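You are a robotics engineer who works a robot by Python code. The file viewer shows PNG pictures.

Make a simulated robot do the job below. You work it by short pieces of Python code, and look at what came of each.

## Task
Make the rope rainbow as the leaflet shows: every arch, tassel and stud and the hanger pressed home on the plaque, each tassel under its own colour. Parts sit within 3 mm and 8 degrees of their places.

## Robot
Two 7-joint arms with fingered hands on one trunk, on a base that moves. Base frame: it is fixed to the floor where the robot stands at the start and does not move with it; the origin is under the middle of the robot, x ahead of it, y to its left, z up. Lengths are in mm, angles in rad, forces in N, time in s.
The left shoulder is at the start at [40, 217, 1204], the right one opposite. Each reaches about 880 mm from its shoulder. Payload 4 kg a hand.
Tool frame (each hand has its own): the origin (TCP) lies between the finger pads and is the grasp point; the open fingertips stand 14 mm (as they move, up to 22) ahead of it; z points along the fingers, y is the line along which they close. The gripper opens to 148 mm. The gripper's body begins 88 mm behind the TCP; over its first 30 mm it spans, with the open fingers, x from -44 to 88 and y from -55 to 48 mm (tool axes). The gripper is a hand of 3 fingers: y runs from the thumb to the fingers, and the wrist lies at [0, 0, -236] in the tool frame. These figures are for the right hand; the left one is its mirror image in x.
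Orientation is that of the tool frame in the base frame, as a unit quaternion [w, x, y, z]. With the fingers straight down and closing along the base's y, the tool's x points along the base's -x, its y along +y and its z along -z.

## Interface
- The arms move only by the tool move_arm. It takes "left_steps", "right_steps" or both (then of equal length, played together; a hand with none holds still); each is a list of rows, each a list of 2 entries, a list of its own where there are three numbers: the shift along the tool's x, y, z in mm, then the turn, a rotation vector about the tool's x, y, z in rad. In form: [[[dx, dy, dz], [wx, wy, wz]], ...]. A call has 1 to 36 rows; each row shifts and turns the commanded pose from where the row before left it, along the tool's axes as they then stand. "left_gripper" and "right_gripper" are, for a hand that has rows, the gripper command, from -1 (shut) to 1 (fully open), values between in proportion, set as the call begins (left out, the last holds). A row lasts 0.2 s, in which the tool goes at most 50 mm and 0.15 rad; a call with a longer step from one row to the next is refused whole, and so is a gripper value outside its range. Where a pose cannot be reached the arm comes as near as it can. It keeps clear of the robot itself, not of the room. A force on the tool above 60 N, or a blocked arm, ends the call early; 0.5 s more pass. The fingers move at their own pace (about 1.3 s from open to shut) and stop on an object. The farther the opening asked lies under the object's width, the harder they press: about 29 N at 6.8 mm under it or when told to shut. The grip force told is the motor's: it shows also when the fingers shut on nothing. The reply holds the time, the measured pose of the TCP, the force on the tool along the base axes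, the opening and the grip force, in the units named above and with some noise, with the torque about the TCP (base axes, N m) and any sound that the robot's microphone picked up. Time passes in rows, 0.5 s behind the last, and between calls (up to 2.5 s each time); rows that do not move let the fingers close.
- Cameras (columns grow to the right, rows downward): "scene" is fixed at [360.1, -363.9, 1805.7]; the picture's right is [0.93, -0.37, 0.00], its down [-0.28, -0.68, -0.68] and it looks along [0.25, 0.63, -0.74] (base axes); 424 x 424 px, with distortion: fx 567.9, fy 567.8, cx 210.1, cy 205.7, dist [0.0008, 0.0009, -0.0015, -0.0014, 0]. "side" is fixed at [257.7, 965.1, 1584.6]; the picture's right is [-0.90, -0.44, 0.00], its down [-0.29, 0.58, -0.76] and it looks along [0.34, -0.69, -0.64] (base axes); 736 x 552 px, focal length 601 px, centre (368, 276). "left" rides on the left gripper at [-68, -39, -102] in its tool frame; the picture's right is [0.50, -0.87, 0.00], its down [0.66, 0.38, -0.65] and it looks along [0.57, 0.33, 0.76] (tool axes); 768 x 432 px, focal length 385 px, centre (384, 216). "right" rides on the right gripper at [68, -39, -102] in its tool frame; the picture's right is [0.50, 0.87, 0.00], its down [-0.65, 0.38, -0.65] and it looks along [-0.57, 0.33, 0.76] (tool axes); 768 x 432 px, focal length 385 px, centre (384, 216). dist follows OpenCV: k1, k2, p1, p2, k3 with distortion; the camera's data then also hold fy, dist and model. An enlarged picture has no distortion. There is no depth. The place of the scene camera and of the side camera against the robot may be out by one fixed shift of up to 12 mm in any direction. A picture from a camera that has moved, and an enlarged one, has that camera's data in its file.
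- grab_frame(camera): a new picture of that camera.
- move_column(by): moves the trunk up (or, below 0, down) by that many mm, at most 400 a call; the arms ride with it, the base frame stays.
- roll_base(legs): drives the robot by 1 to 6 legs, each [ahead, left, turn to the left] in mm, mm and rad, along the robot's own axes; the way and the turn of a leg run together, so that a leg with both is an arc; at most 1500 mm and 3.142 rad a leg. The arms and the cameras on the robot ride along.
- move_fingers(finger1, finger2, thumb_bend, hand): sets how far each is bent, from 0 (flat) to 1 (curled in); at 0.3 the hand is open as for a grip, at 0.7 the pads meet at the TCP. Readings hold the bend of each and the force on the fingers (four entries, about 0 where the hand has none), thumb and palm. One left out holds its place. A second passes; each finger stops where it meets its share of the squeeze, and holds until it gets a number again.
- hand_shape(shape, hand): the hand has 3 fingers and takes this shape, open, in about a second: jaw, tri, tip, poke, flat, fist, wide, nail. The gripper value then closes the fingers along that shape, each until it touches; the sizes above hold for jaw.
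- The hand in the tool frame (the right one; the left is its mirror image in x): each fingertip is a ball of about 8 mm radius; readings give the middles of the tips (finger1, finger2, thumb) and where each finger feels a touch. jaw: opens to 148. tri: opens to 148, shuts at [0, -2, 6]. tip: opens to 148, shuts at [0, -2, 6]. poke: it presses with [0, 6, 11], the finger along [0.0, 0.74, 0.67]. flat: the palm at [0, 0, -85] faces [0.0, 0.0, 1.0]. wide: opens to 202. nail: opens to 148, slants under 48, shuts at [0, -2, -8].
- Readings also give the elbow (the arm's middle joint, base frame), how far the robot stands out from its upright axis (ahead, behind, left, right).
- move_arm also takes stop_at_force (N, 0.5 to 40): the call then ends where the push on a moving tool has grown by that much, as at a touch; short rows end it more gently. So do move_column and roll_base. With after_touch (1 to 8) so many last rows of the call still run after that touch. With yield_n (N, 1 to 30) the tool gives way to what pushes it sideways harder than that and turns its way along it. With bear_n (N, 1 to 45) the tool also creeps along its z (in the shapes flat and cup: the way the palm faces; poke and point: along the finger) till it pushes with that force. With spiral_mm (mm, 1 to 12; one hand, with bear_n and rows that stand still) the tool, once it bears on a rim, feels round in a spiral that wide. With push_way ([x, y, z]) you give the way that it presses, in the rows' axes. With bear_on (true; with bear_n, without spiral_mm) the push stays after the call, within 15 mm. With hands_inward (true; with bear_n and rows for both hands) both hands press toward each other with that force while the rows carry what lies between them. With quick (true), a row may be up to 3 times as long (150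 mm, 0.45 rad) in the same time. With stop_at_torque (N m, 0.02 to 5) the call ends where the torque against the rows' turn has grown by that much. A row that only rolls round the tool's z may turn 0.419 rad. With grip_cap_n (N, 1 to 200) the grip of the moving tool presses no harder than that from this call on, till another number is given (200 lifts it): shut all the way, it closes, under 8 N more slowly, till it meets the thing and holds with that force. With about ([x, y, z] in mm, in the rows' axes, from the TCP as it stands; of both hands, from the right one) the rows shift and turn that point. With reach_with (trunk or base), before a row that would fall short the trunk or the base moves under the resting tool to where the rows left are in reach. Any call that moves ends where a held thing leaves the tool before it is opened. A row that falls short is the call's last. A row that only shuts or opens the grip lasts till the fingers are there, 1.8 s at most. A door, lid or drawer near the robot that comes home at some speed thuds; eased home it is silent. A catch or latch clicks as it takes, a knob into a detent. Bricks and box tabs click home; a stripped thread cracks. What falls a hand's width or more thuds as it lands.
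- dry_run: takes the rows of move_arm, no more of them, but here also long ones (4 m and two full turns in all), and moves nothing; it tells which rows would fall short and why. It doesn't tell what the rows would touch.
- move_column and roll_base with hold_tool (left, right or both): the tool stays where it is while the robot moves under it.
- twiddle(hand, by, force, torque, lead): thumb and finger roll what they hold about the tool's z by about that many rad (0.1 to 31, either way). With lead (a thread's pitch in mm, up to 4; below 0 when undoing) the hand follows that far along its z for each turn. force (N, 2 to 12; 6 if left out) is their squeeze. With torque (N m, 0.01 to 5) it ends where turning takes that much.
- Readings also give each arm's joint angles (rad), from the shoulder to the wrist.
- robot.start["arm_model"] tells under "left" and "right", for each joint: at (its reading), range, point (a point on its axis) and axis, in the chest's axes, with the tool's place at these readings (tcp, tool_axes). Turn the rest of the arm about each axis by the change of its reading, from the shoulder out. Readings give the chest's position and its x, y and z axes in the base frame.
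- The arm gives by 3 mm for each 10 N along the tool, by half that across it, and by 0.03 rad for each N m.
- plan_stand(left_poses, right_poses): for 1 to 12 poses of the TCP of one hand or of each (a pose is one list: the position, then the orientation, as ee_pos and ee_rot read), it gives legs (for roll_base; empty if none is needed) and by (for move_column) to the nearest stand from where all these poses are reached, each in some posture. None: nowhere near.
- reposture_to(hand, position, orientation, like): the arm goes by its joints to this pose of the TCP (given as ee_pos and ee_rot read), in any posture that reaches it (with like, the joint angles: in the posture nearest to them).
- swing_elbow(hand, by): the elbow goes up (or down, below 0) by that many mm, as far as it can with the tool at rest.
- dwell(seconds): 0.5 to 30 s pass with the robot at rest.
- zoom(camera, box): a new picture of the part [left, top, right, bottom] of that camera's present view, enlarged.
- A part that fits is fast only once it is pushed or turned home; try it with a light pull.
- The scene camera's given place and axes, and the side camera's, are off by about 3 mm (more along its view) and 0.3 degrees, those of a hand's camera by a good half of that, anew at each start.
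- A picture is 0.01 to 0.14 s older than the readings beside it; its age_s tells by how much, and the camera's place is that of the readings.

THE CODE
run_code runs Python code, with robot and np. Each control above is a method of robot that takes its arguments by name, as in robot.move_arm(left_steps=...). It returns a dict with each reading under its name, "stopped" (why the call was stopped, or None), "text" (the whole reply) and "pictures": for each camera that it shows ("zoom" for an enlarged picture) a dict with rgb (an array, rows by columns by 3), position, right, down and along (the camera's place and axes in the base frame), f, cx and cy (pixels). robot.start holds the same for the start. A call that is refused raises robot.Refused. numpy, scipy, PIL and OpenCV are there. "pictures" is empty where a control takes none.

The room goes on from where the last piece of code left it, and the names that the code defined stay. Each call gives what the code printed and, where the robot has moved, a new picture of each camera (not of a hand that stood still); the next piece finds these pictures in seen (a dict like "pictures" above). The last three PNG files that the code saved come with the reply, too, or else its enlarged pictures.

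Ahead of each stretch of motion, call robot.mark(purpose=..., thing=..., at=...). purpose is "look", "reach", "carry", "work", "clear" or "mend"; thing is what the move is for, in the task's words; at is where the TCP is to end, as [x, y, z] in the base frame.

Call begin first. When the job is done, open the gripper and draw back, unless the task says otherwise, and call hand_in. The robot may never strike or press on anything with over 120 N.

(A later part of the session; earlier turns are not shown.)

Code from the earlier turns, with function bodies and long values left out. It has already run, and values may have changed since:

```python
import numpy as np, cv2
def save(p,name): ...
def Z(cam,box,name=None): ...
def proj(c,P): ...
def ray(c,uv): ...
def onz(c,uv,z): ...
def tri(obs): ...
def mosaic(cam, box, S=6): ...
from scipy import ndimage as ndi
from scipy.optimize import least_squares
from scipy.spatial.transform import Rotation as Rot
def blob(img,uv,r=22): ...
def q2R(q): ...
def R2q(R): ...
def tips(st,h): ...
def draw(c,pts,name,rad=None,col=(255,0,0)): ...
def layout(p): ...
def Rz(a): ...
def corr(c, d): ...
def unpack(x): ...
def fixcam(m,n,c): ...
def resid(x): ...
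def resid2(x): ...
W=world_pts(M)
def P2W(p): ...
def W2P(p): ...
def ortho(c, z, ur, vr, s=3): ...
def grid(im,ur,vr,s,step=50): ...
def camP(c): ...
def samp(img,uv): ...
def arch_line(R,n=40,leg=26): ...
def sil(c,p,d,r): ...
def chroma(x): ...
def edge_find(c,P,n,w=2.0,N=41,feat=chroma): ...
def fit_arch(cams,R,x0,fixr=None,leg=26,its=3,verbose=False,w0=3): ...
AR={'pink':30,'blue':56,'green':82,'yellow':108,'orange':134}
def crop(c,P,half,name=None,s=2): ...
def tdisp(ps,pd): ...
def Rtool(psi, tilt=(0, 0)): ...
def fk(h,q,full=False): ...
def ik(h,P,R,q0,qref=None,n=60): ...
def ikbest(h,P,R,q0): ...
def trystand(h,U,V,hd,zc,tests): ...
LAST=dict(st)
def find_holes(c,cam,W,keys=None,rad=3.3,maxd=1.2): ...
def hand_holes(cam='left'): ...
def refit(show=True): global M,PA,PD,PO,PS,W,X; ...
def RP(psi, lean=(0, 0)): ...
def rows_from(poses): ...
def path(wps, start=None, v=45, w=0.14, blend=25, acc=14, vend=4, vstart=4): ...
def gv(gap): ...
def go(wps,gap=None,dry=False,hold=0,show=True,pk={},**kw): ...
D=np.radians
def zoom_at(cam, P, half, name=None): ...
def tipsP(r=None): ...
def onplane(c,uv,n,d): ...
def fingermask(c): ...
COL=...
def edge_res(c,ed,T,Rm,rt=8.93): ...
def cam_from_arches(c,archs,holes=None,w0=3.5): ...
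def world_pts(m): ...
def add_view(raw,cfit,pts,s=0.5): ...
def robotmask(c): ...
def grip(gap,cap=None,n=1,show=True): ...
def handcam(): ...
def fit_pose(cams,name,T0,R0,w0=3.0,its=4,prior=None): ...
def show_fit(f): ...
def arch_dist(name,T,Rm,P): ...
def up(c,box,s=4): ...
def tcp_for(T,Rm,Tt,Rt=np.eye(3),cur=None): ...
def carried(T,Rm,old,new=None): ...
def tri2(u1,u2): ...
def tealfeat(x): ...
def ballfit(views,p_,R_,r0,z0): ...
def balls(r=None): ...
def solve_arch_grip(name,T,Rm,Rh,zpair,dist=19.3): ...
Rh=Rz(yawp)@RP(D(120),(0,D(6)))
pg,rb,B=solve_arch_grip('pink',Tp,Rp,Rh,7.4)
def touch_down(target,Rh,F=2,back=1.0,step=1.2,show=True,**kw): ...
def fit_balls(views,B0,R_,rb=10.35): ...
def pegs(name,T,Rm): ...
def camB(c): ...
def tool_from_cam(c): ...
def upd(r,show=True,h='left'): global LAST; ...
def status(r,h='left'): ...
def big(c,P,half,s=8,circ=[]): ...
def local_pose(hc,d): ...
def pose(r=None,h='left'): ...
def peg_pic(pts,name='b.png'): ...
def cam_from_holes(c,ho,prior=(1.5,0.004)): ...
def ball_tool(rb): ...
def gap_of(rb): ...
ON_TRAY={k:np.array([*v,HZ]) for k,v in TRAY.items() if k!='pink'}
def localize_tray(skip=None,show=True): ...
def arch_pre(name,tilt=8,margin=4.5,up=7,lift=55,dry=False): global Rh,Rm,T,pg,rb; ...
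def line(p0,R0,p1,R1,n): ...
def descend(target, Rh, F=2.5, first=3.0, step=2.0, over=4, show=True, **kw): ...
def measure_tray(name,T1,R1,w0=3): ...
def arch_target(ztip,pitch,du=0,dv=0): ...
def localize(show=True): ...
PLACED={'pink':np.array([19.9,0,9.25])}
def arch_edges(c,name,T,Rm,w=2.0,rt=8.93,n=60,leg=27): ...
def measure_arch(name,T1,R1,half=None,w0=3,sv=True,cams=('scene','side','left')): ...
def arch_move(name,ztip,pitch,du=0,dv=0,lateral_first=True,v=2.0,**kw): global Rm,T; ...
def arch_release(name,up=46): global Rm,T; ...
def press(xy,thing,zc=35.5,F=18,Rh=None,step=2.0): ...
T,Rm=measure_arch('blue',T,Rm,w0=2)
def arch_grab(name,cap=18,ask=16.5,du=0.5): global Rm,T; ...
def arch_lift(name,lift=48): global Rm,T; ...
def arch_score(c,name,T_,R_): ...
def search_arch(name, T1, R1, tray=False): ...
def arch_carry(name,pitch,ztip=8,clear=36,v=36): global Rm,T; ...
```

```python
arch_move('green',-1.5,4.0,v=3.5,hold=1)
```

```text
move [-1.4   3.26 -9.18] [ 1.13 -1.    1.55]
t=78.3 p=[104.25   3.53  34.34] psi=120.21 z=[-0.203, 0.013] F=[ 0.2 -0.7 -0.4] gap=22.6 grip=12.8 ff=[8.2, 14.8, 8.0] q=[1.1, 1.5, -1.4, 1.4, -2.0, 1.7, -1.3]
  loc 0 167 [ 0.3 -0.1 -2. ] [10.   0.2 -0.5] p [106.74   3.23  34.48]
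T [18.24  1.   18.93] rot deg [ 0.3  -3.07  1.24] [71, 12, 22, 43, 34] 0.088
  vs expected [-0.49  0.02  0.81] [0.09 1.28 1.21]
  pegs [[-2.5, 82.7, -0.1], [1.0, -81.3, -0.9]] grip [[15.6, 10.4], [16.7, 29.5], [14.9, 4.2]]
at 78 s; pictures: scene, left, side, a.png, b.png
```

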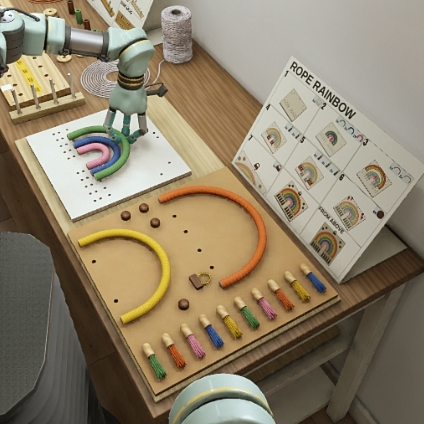

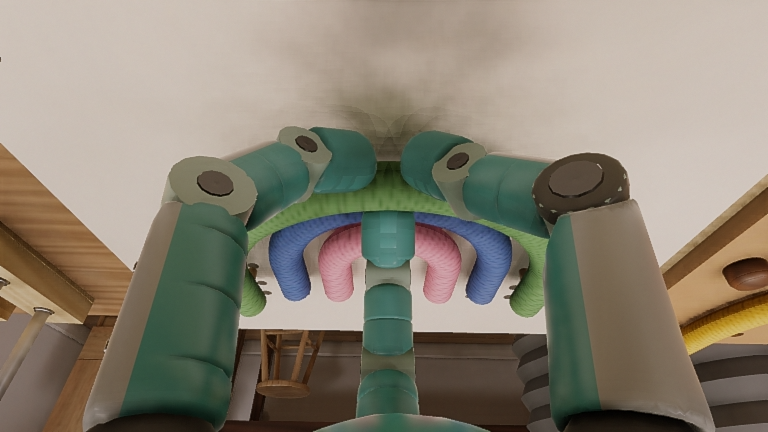

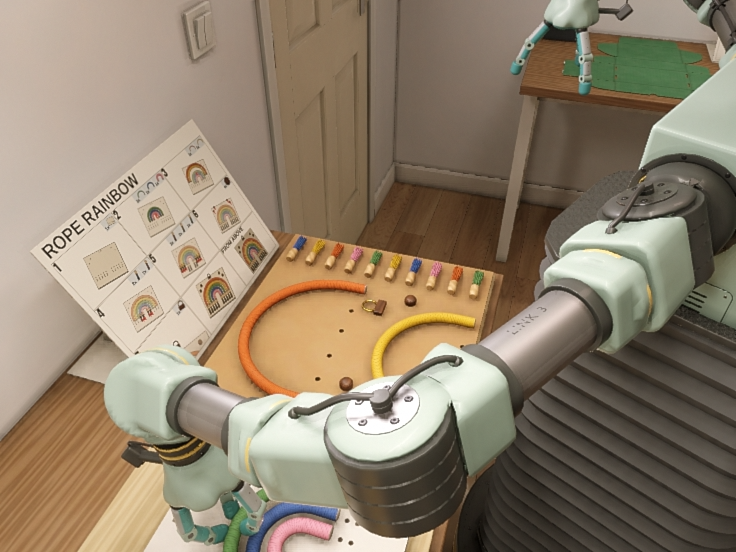

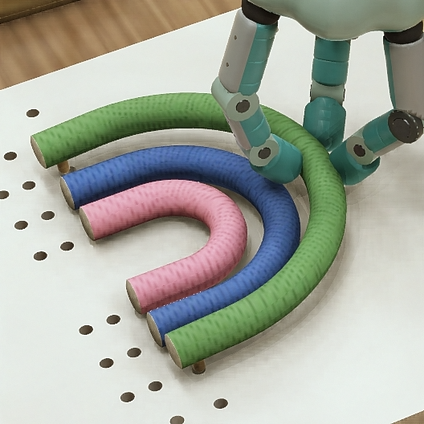

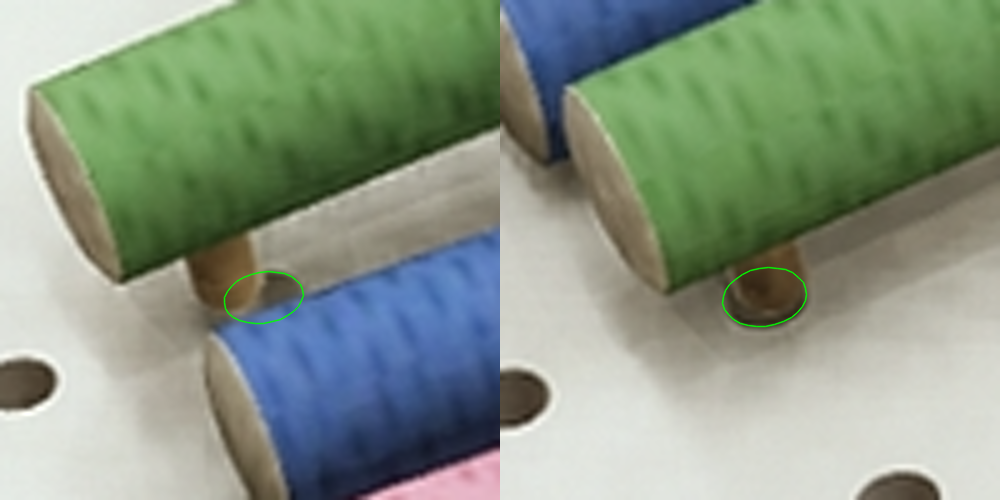

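```python
def end_edges(c,name,T,Rm,w=2.5):
    out=[];H,Wd=c['rgb'].shape[:2];ph=np.linspace(D(-20),D(200),34)
    for sg in(1,-1):
        n0=np.stack([0*ph,np.cos(ph),np.sin(ph)],1);p0=np.array([-30,sg*AR[name],0])+8.9*n0;d0=np.stack([0*ph,-np.sin(ph),np.cos(ph)],1)
        P=p0@Rm.T+T;v=c['position']-P;v/=np.linalg.norm(v,axis=1,keepdims=True);ax=np.tile(Rm[:,0],(len(ph),1))
        uv=proj(c,P);ok=(((n0@Rm.T)*v).sum(1)>0.45)&(uv[:,0]>8)&(uv[:,0]<Wd-8)&(uv[:,1]>8)&(uv[:,1]<H-8)&(np.abs((v*ax).sum(1))<0.6)
        if not ok.any(): continue
        E,g=edge_find(c,P,ax,w)
        ci=samp(c['rgb'],proj(c,E+ax*1.2));co=samp(c['rgb'],proj(c,E-ax*1.0))
        ok&=COL[name](*ci.T)&~COL[name](*co.T)&(co[:,0]>=co[:,2])&(co[:,0]>=co[:,1]*0.97)
        for i in np.nonzero(ok)[0]: out.append((p0[i],d0[i],1,proj(c,E[i])))
    return out
def fit_pose(cams,name,T0,R0,w0=3.0,its=4):
    x=np.zeros(6)
    for it in range(its):
        Rm=Rot.from_rotvec(x[3:]).as_matrix()@R0;T=T0+x[:3];w=w0 if it==0 else 1.5
        eds=[(c,arch_edges(c,name,T,Rm,w),8.93) for c in cams]+[(c,end_edges(c,name,T,Rm,max(w,2.5)),0) for c in cams if c['f']>1000]
        eds=[e for e in eds if len(e[1])]
        def rs(x):
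            Rm=Rot.from_rotvec(x[3:]).as_matrix()@R0
            return np.concatenate([edge_res(c,e,T0+x[:3],Rm,rt)*(1 if c['f']>1000 else 0.6) for c,e,rt in eds]+[x/np.array([30,30,30,.5,.5,.5])])
        s=least_squares(rs,x,loss='cauchy',f_scale=0.25,x_scale=[1,1,1,.01,.01,.01]);x=s.x
    return T0+x[:3],Rot.from_rotvec(x[3:]).as_matrix()@R0,[len(e[1]) for e in eds],np.median(np.abs(s.fun)),eds
# check on the seated arches
for k in PLACED:
    cs_=[zoom_at('scene',PLACED[k]+[0,sg*AR[k],0],35) for sg in(1,-1)]+[zoom_at('scene',PLACED[k]+[20,0,0],80),zoom_at('side',PLACED[k]+[0,-40,0],60)]
    show_fit(fit_pose(cs_,k,PLACED[k],np.eye(3),w0=2))
T,Rm=measure_arch('green',T,Rm)
```

```text
T [19.88 -0.03  9.35] rot deg [ 0.19 -0.07  0.1 ] [80, 80, 80, 86, 34, 34, 35, 16] 0.08
T [20.17  0.02  9.26] rot deg [-0.2   0.15 -0.11] [72, 76, 77, 52, 33, 33, 34, 16] 0.076
  loc 0 166 [ 0.3 -0.  -2. ] [10.3  0.2 -0.4] p [106.72   3.23  34.5 ]
T [18.48  1.11 18.87] rot deg [ 0.26 -3.06  1.14] [71, 12, 22, 43, 31, 35, 19, 16] 0.119
  vs expected [ 0.25  0.11 -0.06] [-0.04  0.01 -0.11]
  pegs [[-2.1, 82.8, -0.2], [1.1, -81.2, -0.9]] grip [[15.3, 11.1], [17.0, 29.4], [14.7, 4.7]]
at 78 s; pictures: a.png
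```

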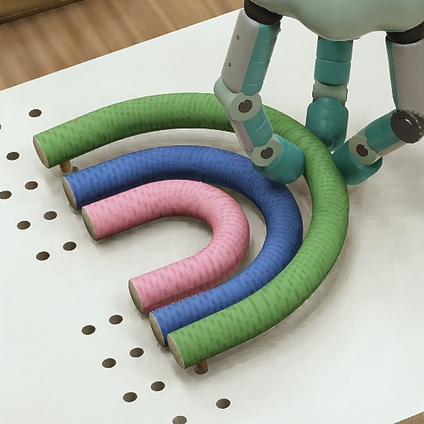

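```python
def rob(r,c=1.5): return np.sign(r)*c*np.sqrt(np.log1p((r/c)**2))
TRAYHOLES=[(100,-317),(100,-377),(-105,-291),(-105,-403),(100,-265),(100,-429)]
def _localize(ar,show):
    hc=handcam();ho=find_holes(hc['raw'],'left',W,rad=3.35)
    d=np.zeros(6)
    if len(ho)>=4: d,e=cam_from_holes(hc,ho,(1.0,0.002))
    good={k:v for k,v in ho.items() if np.linalg.norm(proj(corr(hc,d),W2P(W[k]))-v)<(0.5 if len(ho)>=4 else 6)}
    ed={}
    for it in range(3):
        cc=corr(hc,d);ed={k:arch_edges(cc,k,T_,np.eye(3),3 if it==0 else 1.5) for k,T_ in ar.items()};ed={k:v for k,v in ed.items() if len(v)}
        N=sum(len(v) for v in ed.values());we=min(1,np.sqrt(25/max(N,1)))
        def rs(d):
            cc=corr(hc,d);r=[rob(edge_res(cc,v,ar[k],np.eye(3))/0.3)*we for k,v in ed.items()]+[d[:3]/1.2,d[3:]/0.0018]
            if good: r.append(rob(np.array([proj(cc,W2P(W[k]))-uv for k,uv in good.items()]).ravel()/0.2))
            return np.concatenate(r)
        s=least_squares(rs,d,x_scale=[1,1,1,.005,.005,.005]);d=s.x
    local_pose(hc,d)
    if show: print('  loc',len(good),N,d[:3].round(1),(d[3:]*1000).round(1),'p',pose()[0])
    return corr(hc,d)
def localize(show=True): return _localize(PLACED,show)
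def localize_tray(skip=None,show=True): return _localize({k:v for k,v in ON_TRAY.items() if k!=skip},show)
T,Rm=measure_arch('green',T,Rm,sv=False)
arch_move('green',-4.5,4.2,du=0.1,dv=0,v=2.0,hold=1)
```

```text
loc 0 163 [ 0.3 -1.8 -1.3] [ 0.9  0.2 -0.1] p [106.47   3.19  33.57]
T [18.46  1.16 18.85] rot deg [ 0.25 -3.04  1.13] [71, 12, 22, 44, 32, 35, 19, 16] 0.126
  vs expected [-0.02  0.05 -0.02] [-0.01  0.02 -0.  ]
  pegs [[-2.2, 82.8, -0.3], [1.1, -81.1, -0.9]] grip [[14.8, 7.9], [17.0, 26.9], [14.3, 1.1]]
move [-0.06 -2.85 -1.75] [-0.21 -1.16 -1.14]
t=79.9 p=[105.57   1.82  31.86] psi=119.37 z=[-0.176, 0.01] F=[ 0.4 -0.7 -0.9] gap=22.7 grip=12.5 ff=[8.5, 14.4, 8.3] q=[1.1, 1.5, -1.4, 1.5, -2.0, 1.7, -1.3]
  loc 0 173 [ 0.8  0.  -0.9] [ 0.1  0.4 -0.1] p [106.28   1.    32.43]
T [18.62  0.41 14.98] rot deg [ 0.02 -4.69 -0.01] [72, 13, 23, 43, 32, 36, 18, 19] 0.115
  vs expected [-0.03  0.06 -0.46] [ 0.15 -0.14 -0.18]
  pegs [[0.2, 82.4, -5.0], [0.2, -81.6, -5.0]] grip [[14.9, 8.4], [17.0, 27.8], [14.4, 2.0]]
at 80 s; pictures: scene, side, a.png, b.png
```

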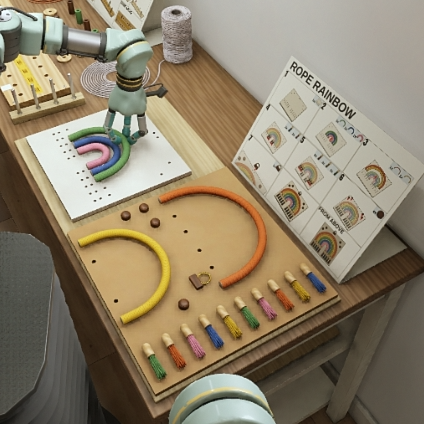

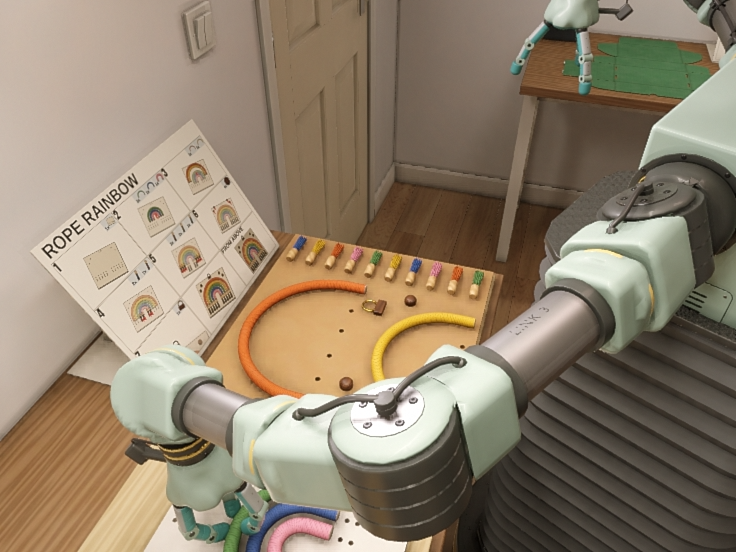

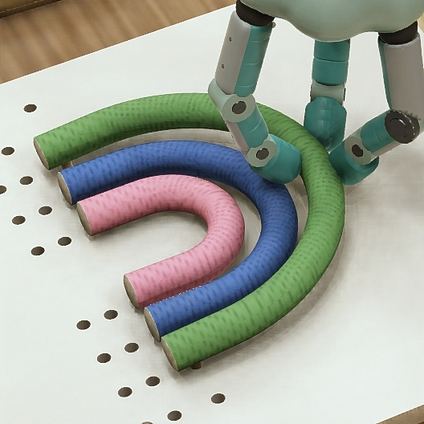

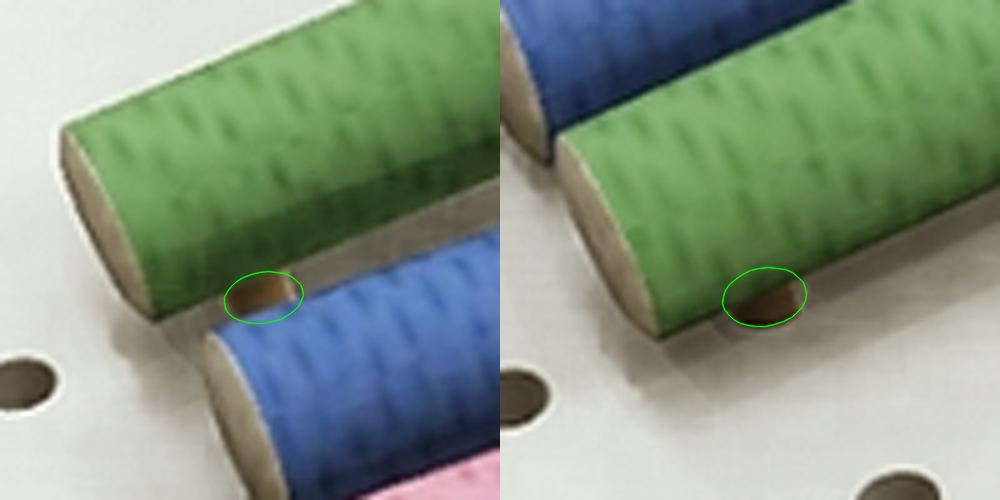

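```python
def arch_finish(name):
    global T,Rm
    arch_release(name,up=44)
    if np.abs(T-[20,0,9.2]).max()<1.2 and pegs(name,T,Rm)[:,2].max()<-8:
        ok=press((20+AR[name]+2.3,0),name+' arch');print('SNAP',ok)
        if ok: PLACED[name]=np.array([20,0,9.25])
arch_finish('green')
```

```text
t=81.3 p=[102.56  -1.36  43.19] psi=119.71 z=[-0.004, -0.003] F=[-0.1  0.4  0.1] gap=26.7 grip=0.0 ff=[0.0, 0.1, 0.1] q=[1.1, 1.7, -1.4, 1.6, -2.0, 1.5, -1.1]
  loc 1 240 [-0.7 -0.8 -0.7] [ 0.  -0.3  0.5] p [103.6   -0.58  43.19]
T [19.81 -0.25  9.03] rot deg [-0.17  0.2  -0.04] [94, 25, 22, 66, 57, 36, 18, 19] 0.123
  vs expected [-0.19 -0.25 -0.97] [-0.17  0.2  -0.04]
  pegs [[-0.2, 81.7, -9.5], [-0.3, -82.3, -9.1]] grip [[30.3, 57.1], [34.6, 48.1], [30.2, 55.4]]
t=83.8 p=[104.5   -0.03  37.86] psi=120.16 z=[-0.005, 0.002] F=[-2.2 -1.3  3.4] gap=0.2 grip=5.1 ff=[0.0, 0.1, 0.1] q=[1.1, 1.7, -1.4, 1.6, -2.0, 1.4, -1.1]
   >> heard: snap
   >> stopped in row 10 (left hand): the force on the tool changed by as much as was asked; the commanded pose now lies on the row's line, as far along as the tool got
SNAP True
at 84 s; pictures: scene, left, side, a.png, b.png
```

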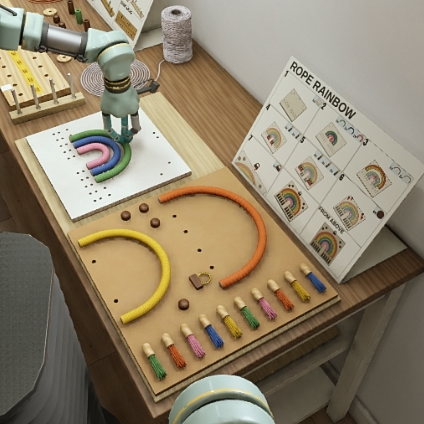

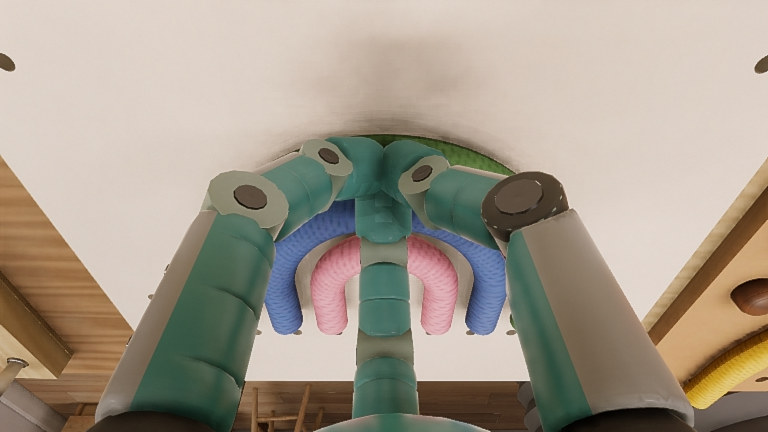

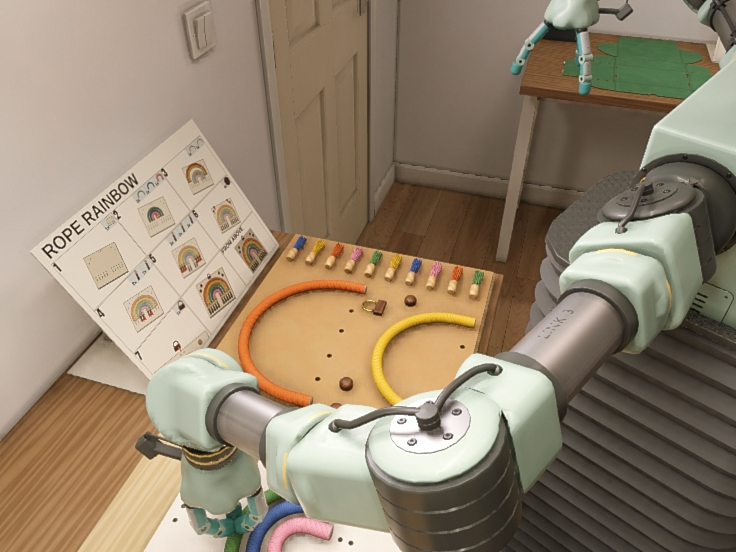

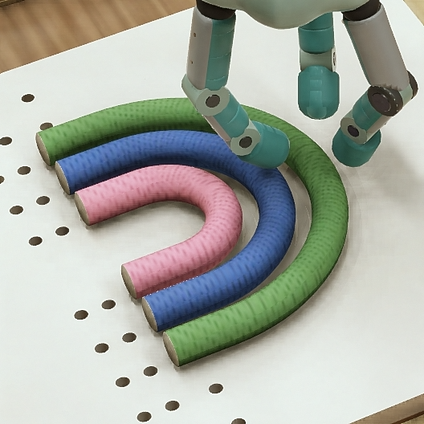

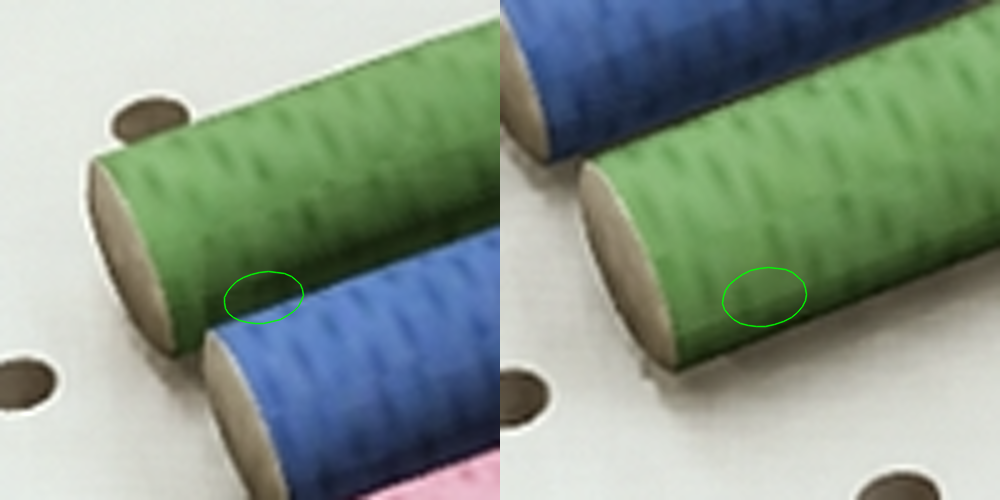

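```python
arch_pre('yellow',tilt=4,up=12)
```

```text
[  28.51 -347.     16.05] 22.06659972586482 21.533199451729637 [-1.16  6.5  -1.16]
14 every row is in reach
left fingertips at the last pose, as now bent (base frame): [[552.0, 356.0, 861.0], [542.0, 349.0, 860.0], [553.0, 345.0, 861.0]]
t=87.8 p=[  28.94 -347.98   25.58] psi=120.14 z=[-0.06, -0.001] F=[-1.1  0.7  0.4] gap=30.5 grip=0.2 ff=[0.0, 0.0, 0.0] q=[1.1, 1.0, -1.4, 2.2, -2.4, 1.9, -0.1]
  loc 0 28 [ 0.1 -1.3  0.3] [ 0.3  0.  -0.1] p [  29.73 -348.13   24.42]
err [ 1.23 -1.13 -3.63]
[[ 20.89   8.18  22.44  21.38]
 [-20.63  11.    23.38  28.08]
 [ 21.78   8.51  23.39  21.35]]
at 88 s; pictures: scene, left, side
```

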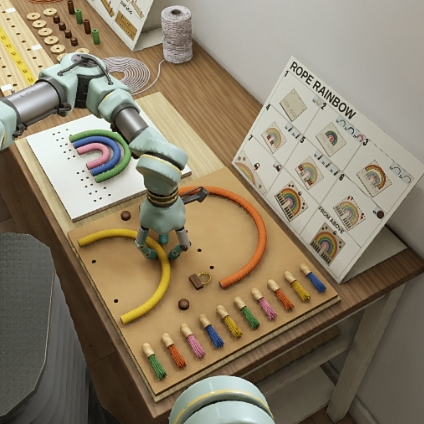

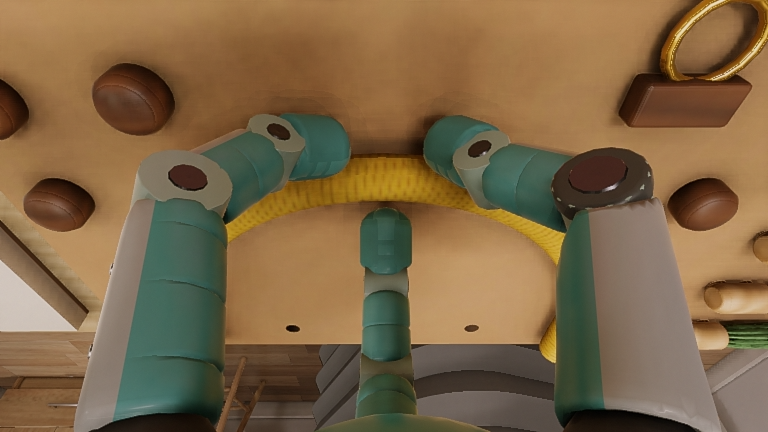

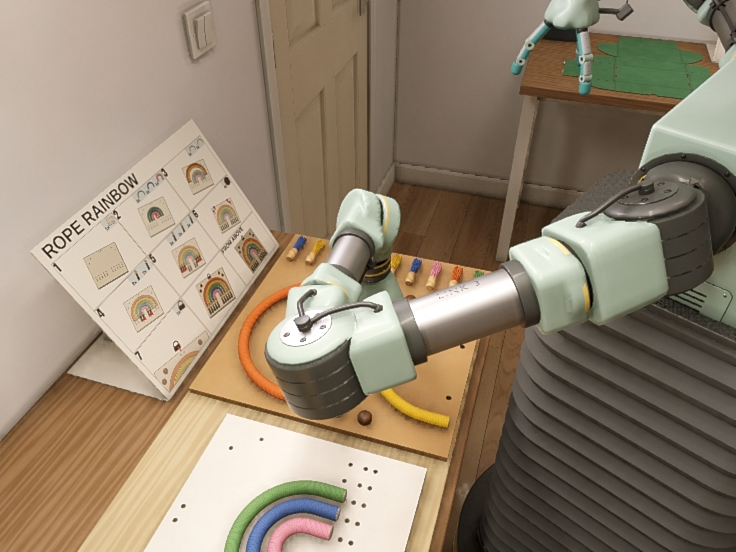

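```python
def arch_lift(name,lift=48,pitch=0):
    global T,Rm
    old=pose();off=ON_TRAY[name]-T;off[2]=0
    robot.mark(purpose='carry',thing=name+' arch',at=P2W([20+AR[name]+4,0,32]).tolist())
    apex=T+Rm@[AR[name],0,0];Q=Rot.from_rotvec([0,D(pitch),0]).as_matrix();p1=apex+Q@(old[0]-apex)+off*0.6
    r=go([(p1+[0,0,12],Q@old[1],11),(p1+[0,0,lift],Q@old[1],16)],pk=dict(v=16,w=0.07,acc=5,vend=3,vstart=2,blend=6))
    localize_tray(skip=name,show=False);T1,R1=carried(T,Rm,old)
    T,Rm=search_arch(name,T1,R1,tray=True)
arch_grab('yellow',cap=22,ask=12,du=0.3)
if LAST['left_grip_force']>10: arch_lift('yellow',52,7)
```

```text
t=89.7 p=[  27.12 -345.48   17.39] psi=119.54 z=[-0.069, 0.004] F=[-0.3  0.7  0.8] gap=30.6 grip=0.0 ff=[0.0, 0.0, 1.2] q=[1.1, 1.0, -1.4, 2.1, -2.4, 1.8, -0.1]
   >> stopped in row 7 (left hand): the force on the tool changed by as much as was asked; the commanded pose now lies on the row's line, as far along as the tool got
  loc 0 25 [ 0.5 -1.8  0.2] [ 0.5  0.3 -0.1] p [  28.32 -346.06   15.92]
[[20.1, -0.0, 20.1, -0.1], [-22.1, 2.7, 22.3, 7.0], [19.7, -0.2, 19.7, -0.6]]
t=90.7 p=[  28.72 -345.59   16.33] psi=119.65 z=[-0.069, 0.002] F=[ 0.6 -0.5  1.6] gap=20.4 grip=22.3 ff=[10.5, 21.0, 13.5] q=[1.1, 1.0, -1.4, 2.1, -2.4, 1.8, -0.1]
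[[-12.0, 3.0, 3.6], [14.7, 9.3, 6.4], [-0.1, -15.7, 4.1]]
  loc 0 0 [0. 0. 0.] [0. 0. 0.] p [  28.72 -345.59   16.33]
T [ -83.66 -345.48    7.15] rot deg [-0.06 -0.17 -0.22] [75, 37, 9, 29, 18] 0.135
  grip [[15.0, 1.0, 15.0, 3.9], [-16.9, 0.5, 16.9, 1.6], [14.5, 0.5, 14.5, 2.1]]
t=92.7 p=[  27.94 -347.01   69.19] psi=119.50 z=[-0.193, -0.001] F=[ 0.3  0.2 -1.2] gap=19.1 grip=22.1 ff=[13.6, 25.6, 13.9] q=[1.2, 1.0, -1.4, 2.1, -2.2, 2.0, -0.2]
  loc 1 0 [-0.1 -0.8 -0.2] [ 0.4 -0.1  0.4] p [  28.62 -346.91   68.59]
T [ -86.23 -358.72   59.98] rot deg [-0.27 -0.35  6.09] [98, 35, 11, 22, 42, 32, 17, 17, 17] 0.167
  vs expected [ -2.2  -11.45 -13.46] [ 0.33 -7.29  6.08]
  pegs [[-117.5, -253.5, 40.9], [-94.5, -468.3, 42.0]] grip [[14.3, 3.7], [18.0, 8.9], [13.4, -4.6]]
at 93 s; pictures: scene, left, side, a.png
```

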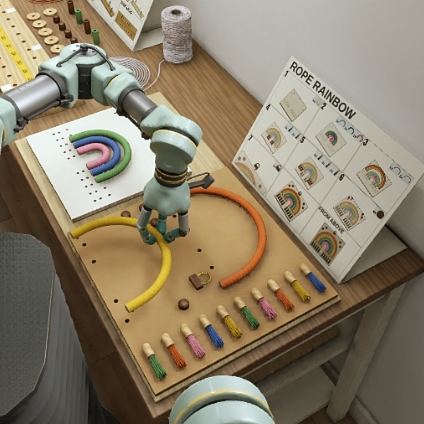

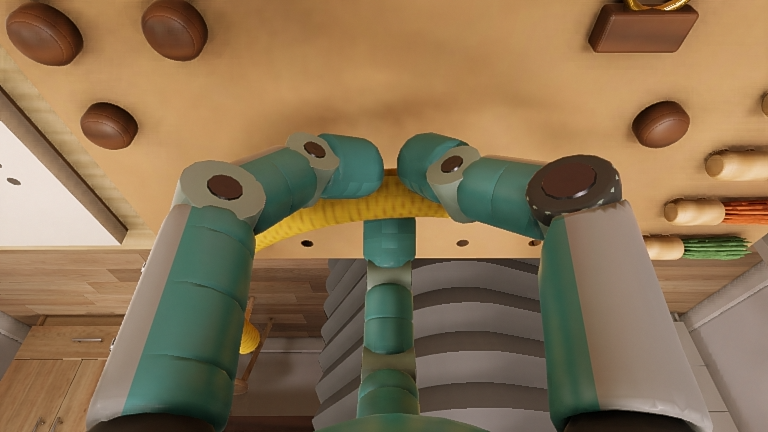

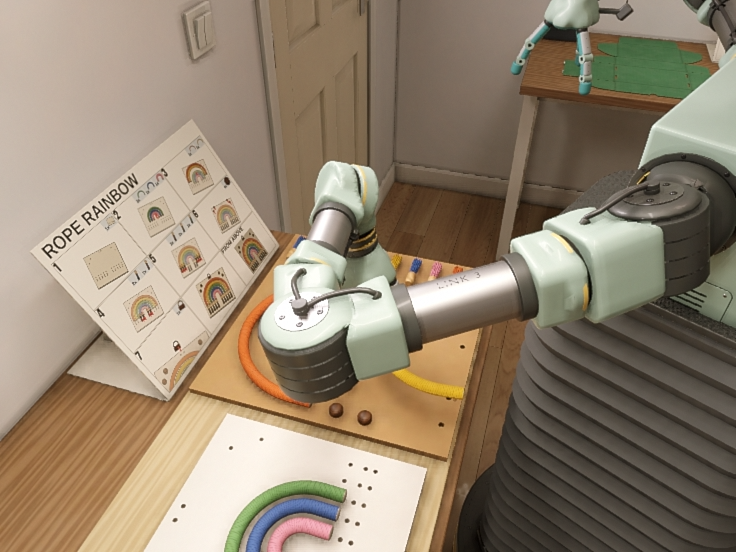

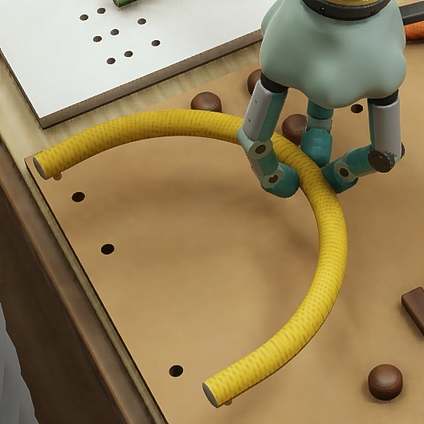

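```python
arch_carry('yellow',4.5,ztip=8,clear=38)
```

```text
17 every row is in reach
left fingertips at the last pose, as now bent (base frame): [[607.0, 716.0, 884.0], [582.0, 705.0, 883.0], [609.0, 696.0, 883.0]]
t=97.6 p=[133.38   0.41  45.38] psi=113.67 z=[-0.118, 0.03] F=[-0.8 -0.7 -0.4] gap=19.1 grip=21.7 ff=[13.3, 26.6, 14.2] q=[1.2, 1.5, -1.4, 1.4, -2.1, 1.7, -1.4]
  loc 4 229 [ 1.2 -0.8 -0.6] [-1.4 -1.2  0. ] p [134.12  -0.76  45.33]
T [19.62  1.65 29.61] rot deg [-1.42 -3.56 -0.41] [63, 20, 1, 16, 36, 33, 18, 17] 0.14
  vs expected [0.02 1.56 1.28] [-1.8   0.95 -0.33]
  pegs [[1.7, 109.3, 7.4], [-0.0, -106.6, 12.7]] grip [[14.1, 6.1], [17.2, 12.6], [14.0, 4.3]]
at 98 s; pictures: scene, left, side, a.png, b.png
```

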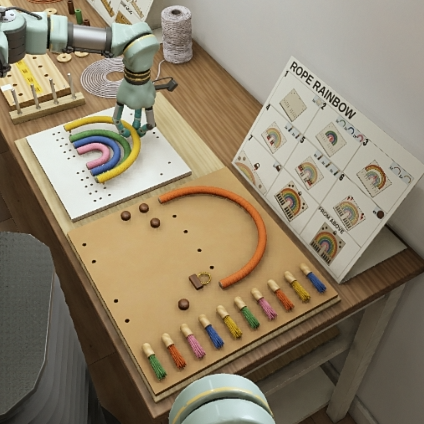

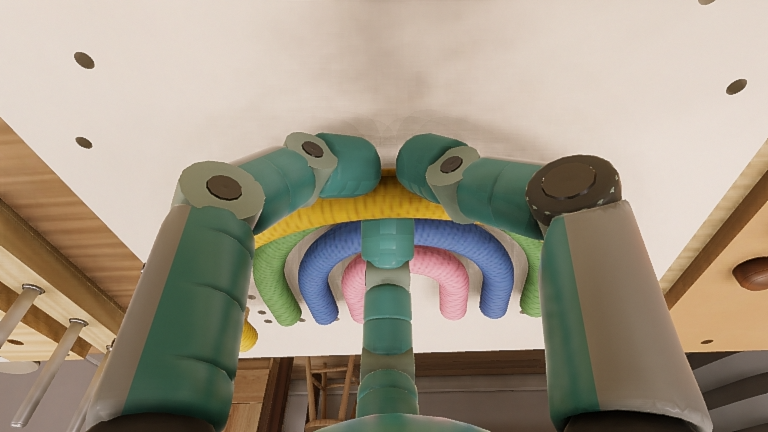

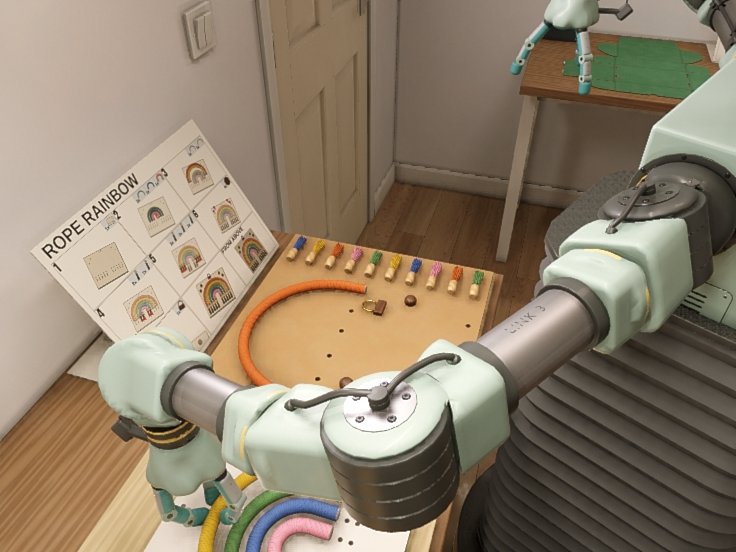

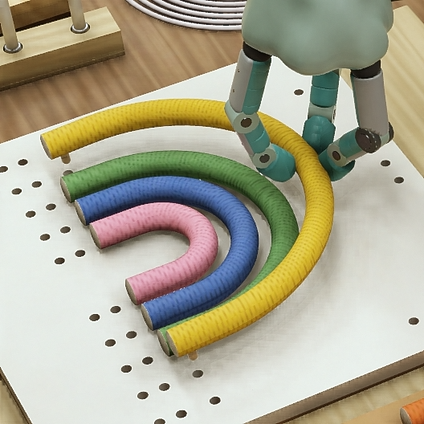

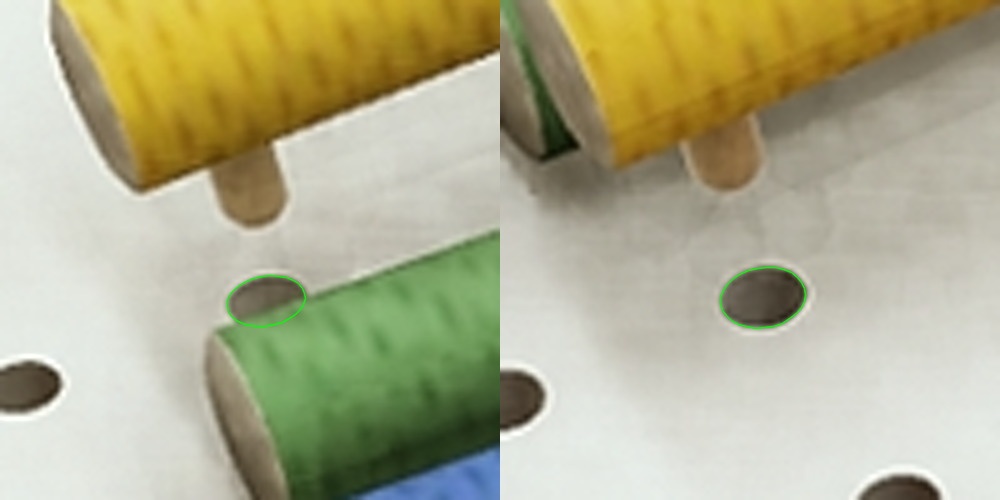

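```python
arch_move('yellow',-2,4.2,v=3.5,hold=1)
```

```text
move [ -1.19  -1.14 -10.58] [ 1.41 -0.64  0.46]
t=99.4 p=[129.97  -2.65  35.9 ] psi=114.14 z=[-0.108, 0.05] F=[-0.2  0.5 -0.8] gap=19.3 grip=22.2 ff=[14.1, 27.0, 13.6] q=[1.1, 1.5, -1.4, 1.5, -2.1, 1.7, -1.3]
  loc 3 231 [ 0.  -1.7 -0.9] [-0.7  0.5 -0.9] p [131.66  -2.88  35.34]
T [17.21 -0.48 19.37] rot deg [ 0.06 -3.6  -0.25] [63, 18, 18, 34, 33, 19, 19] 0.135
  vs expected [-0.11  0.63  0.98] [ 0.29  0.61 -0.28]
  pegs [[-1.1, 107.6, -0.1], [-2.1, -108.4, -0.4]] grip [[14.1, 7.2], [17.2, 12.6], [14.2, 5.8]]
at 99 s; pictures: scene, left, side, a.png, b.png
```

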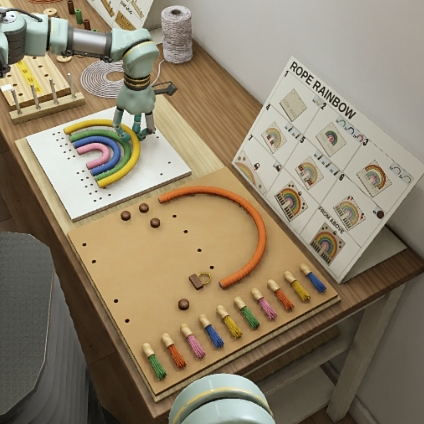

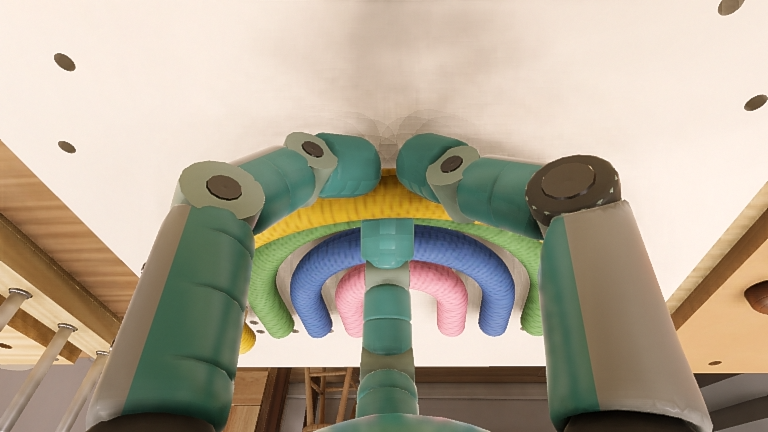

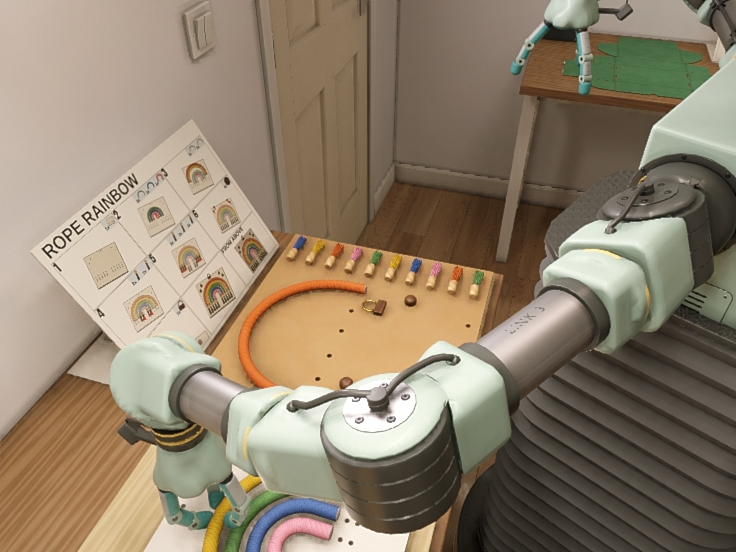

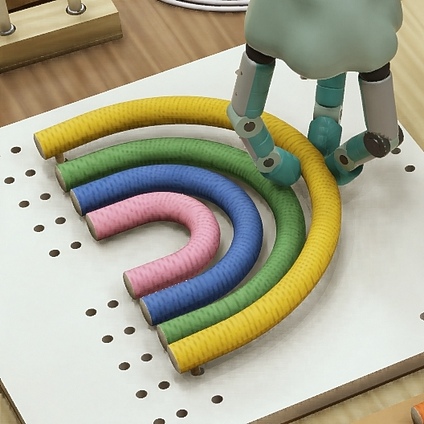

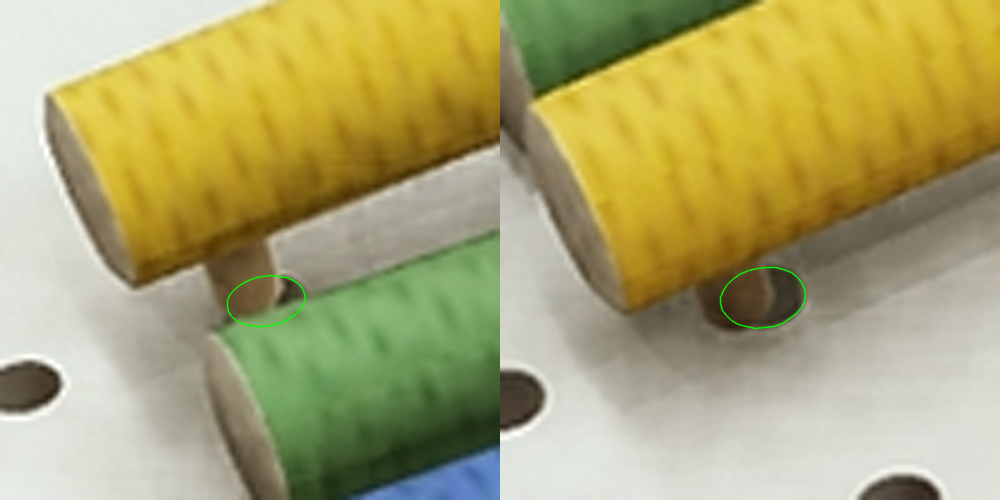

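```python
arch_move('yellow',-4.5,4.8,du=0.3,v=2.0,hold=1)
```

```text
move [ 1.13  1.   -1.46] [-0.07 -1.2   0.25]
t=100.8 p=[132.73  -1.62  33.69] psi=114.81 z=[-0.09, 0.045] F=[-0.3  0.7 -0.9] gap=19.0 grip=21.8 ff=[14.2, 27.1, 14.5] q=[1.1, 1.5, -1.4, 1.5, -2.1, 1.6, -1.3]
  loc 2 233 [ 0.4 -0.2 -0. ] [-0.4 -0.6 -0.1] p [132.83  -1.91  33.59]
T [18.62  0.11 17.3 ] rot deg [-0.56 -3.64 -0.11] [64, 18, 16, 36, 35, 18, 17] 0.127
  vs expected [-0.05  0.72  1.82] [-0.38  1.03 -0.4 ]
  pegs [[0.1, 108.0, -3.4], [-0.4, -108.0, -1.3]] grip [[14.0, 9.0], [17.3, 11.9], [13.9, -4.2]]
at 101 s; pictures: scene, side, a.png, b.png
```

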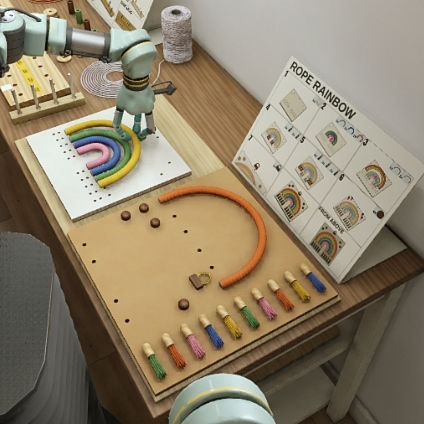

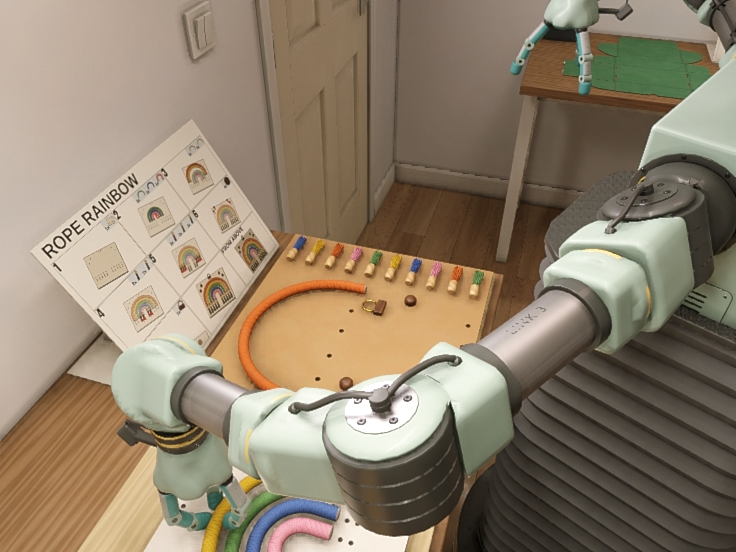

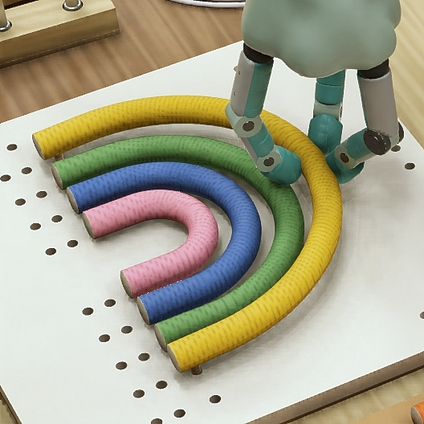

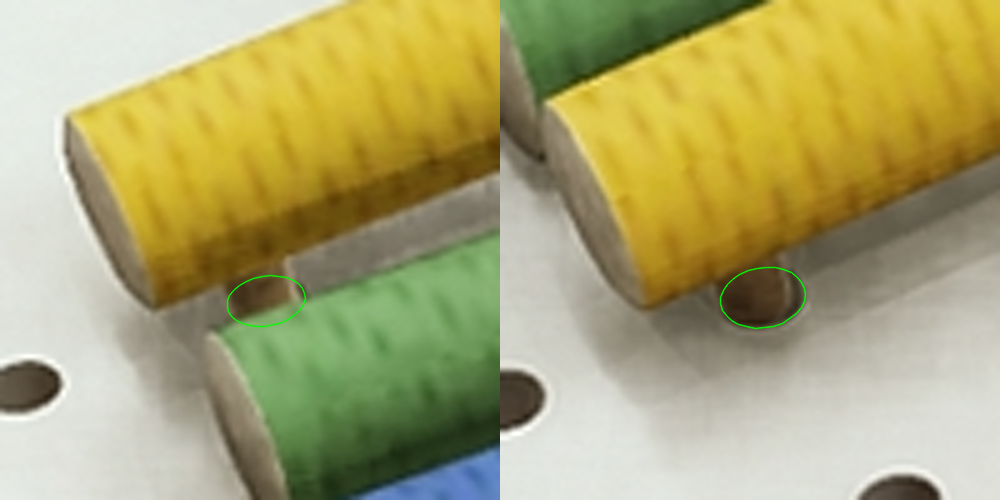

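```python
arch_finish('yellow')
```

```text
t=102.0 p=[127.73  -2.09  44.16] psi=119.97 z=[-0.002, 0.005] F=[-0.5  0.2  0.1] gap=26.3 grip=0.1 ff=[0.0, 0.1, 0.1] q=[1.1, 1.6, -1.4, 1.5, -2.0, 1.5, -1.1]
  loc 5 321 [-1.7 -1.1 -0.9] [-1.4 -0.4  0.6] p [129.07  -0.29  44.24]
T [20.35  0.38  9.03] rot deg [-0.15  0.21  0.02] [87, 20, 15, 51, 8, 30, 16, 16] 0.137
  vs expected [ 0.35  0.38 -0.97] [-0.15  0.21  0.02]
  pegs [[0.2, 108.3, -9.6], [0.3, -107.7, -9.0]] grip [[30.8, 66.8], [36.2, 45.3], [29.3, 64.5]]
t=104.5 p=[131.31   1.09  36.85] psi=119.89 z=[0.003, -0.0] F=[0.6 0.4 3.7] gap=0.0 grip=14.5 ff=[0.0, 0.1, 0.0] q=[1.1, 1.6, -1.4, 1.5, -2.0, 1.5, -1.1]
   >> heard: snap
   >> stopped in row 10 (left hand): the force on the tool changed by as much as was asked; the commanded pose now lies on the row's line, as far along as the tool got
SNAP True
at 105 s; pictures: scene, left, side, a.png, b.png
```

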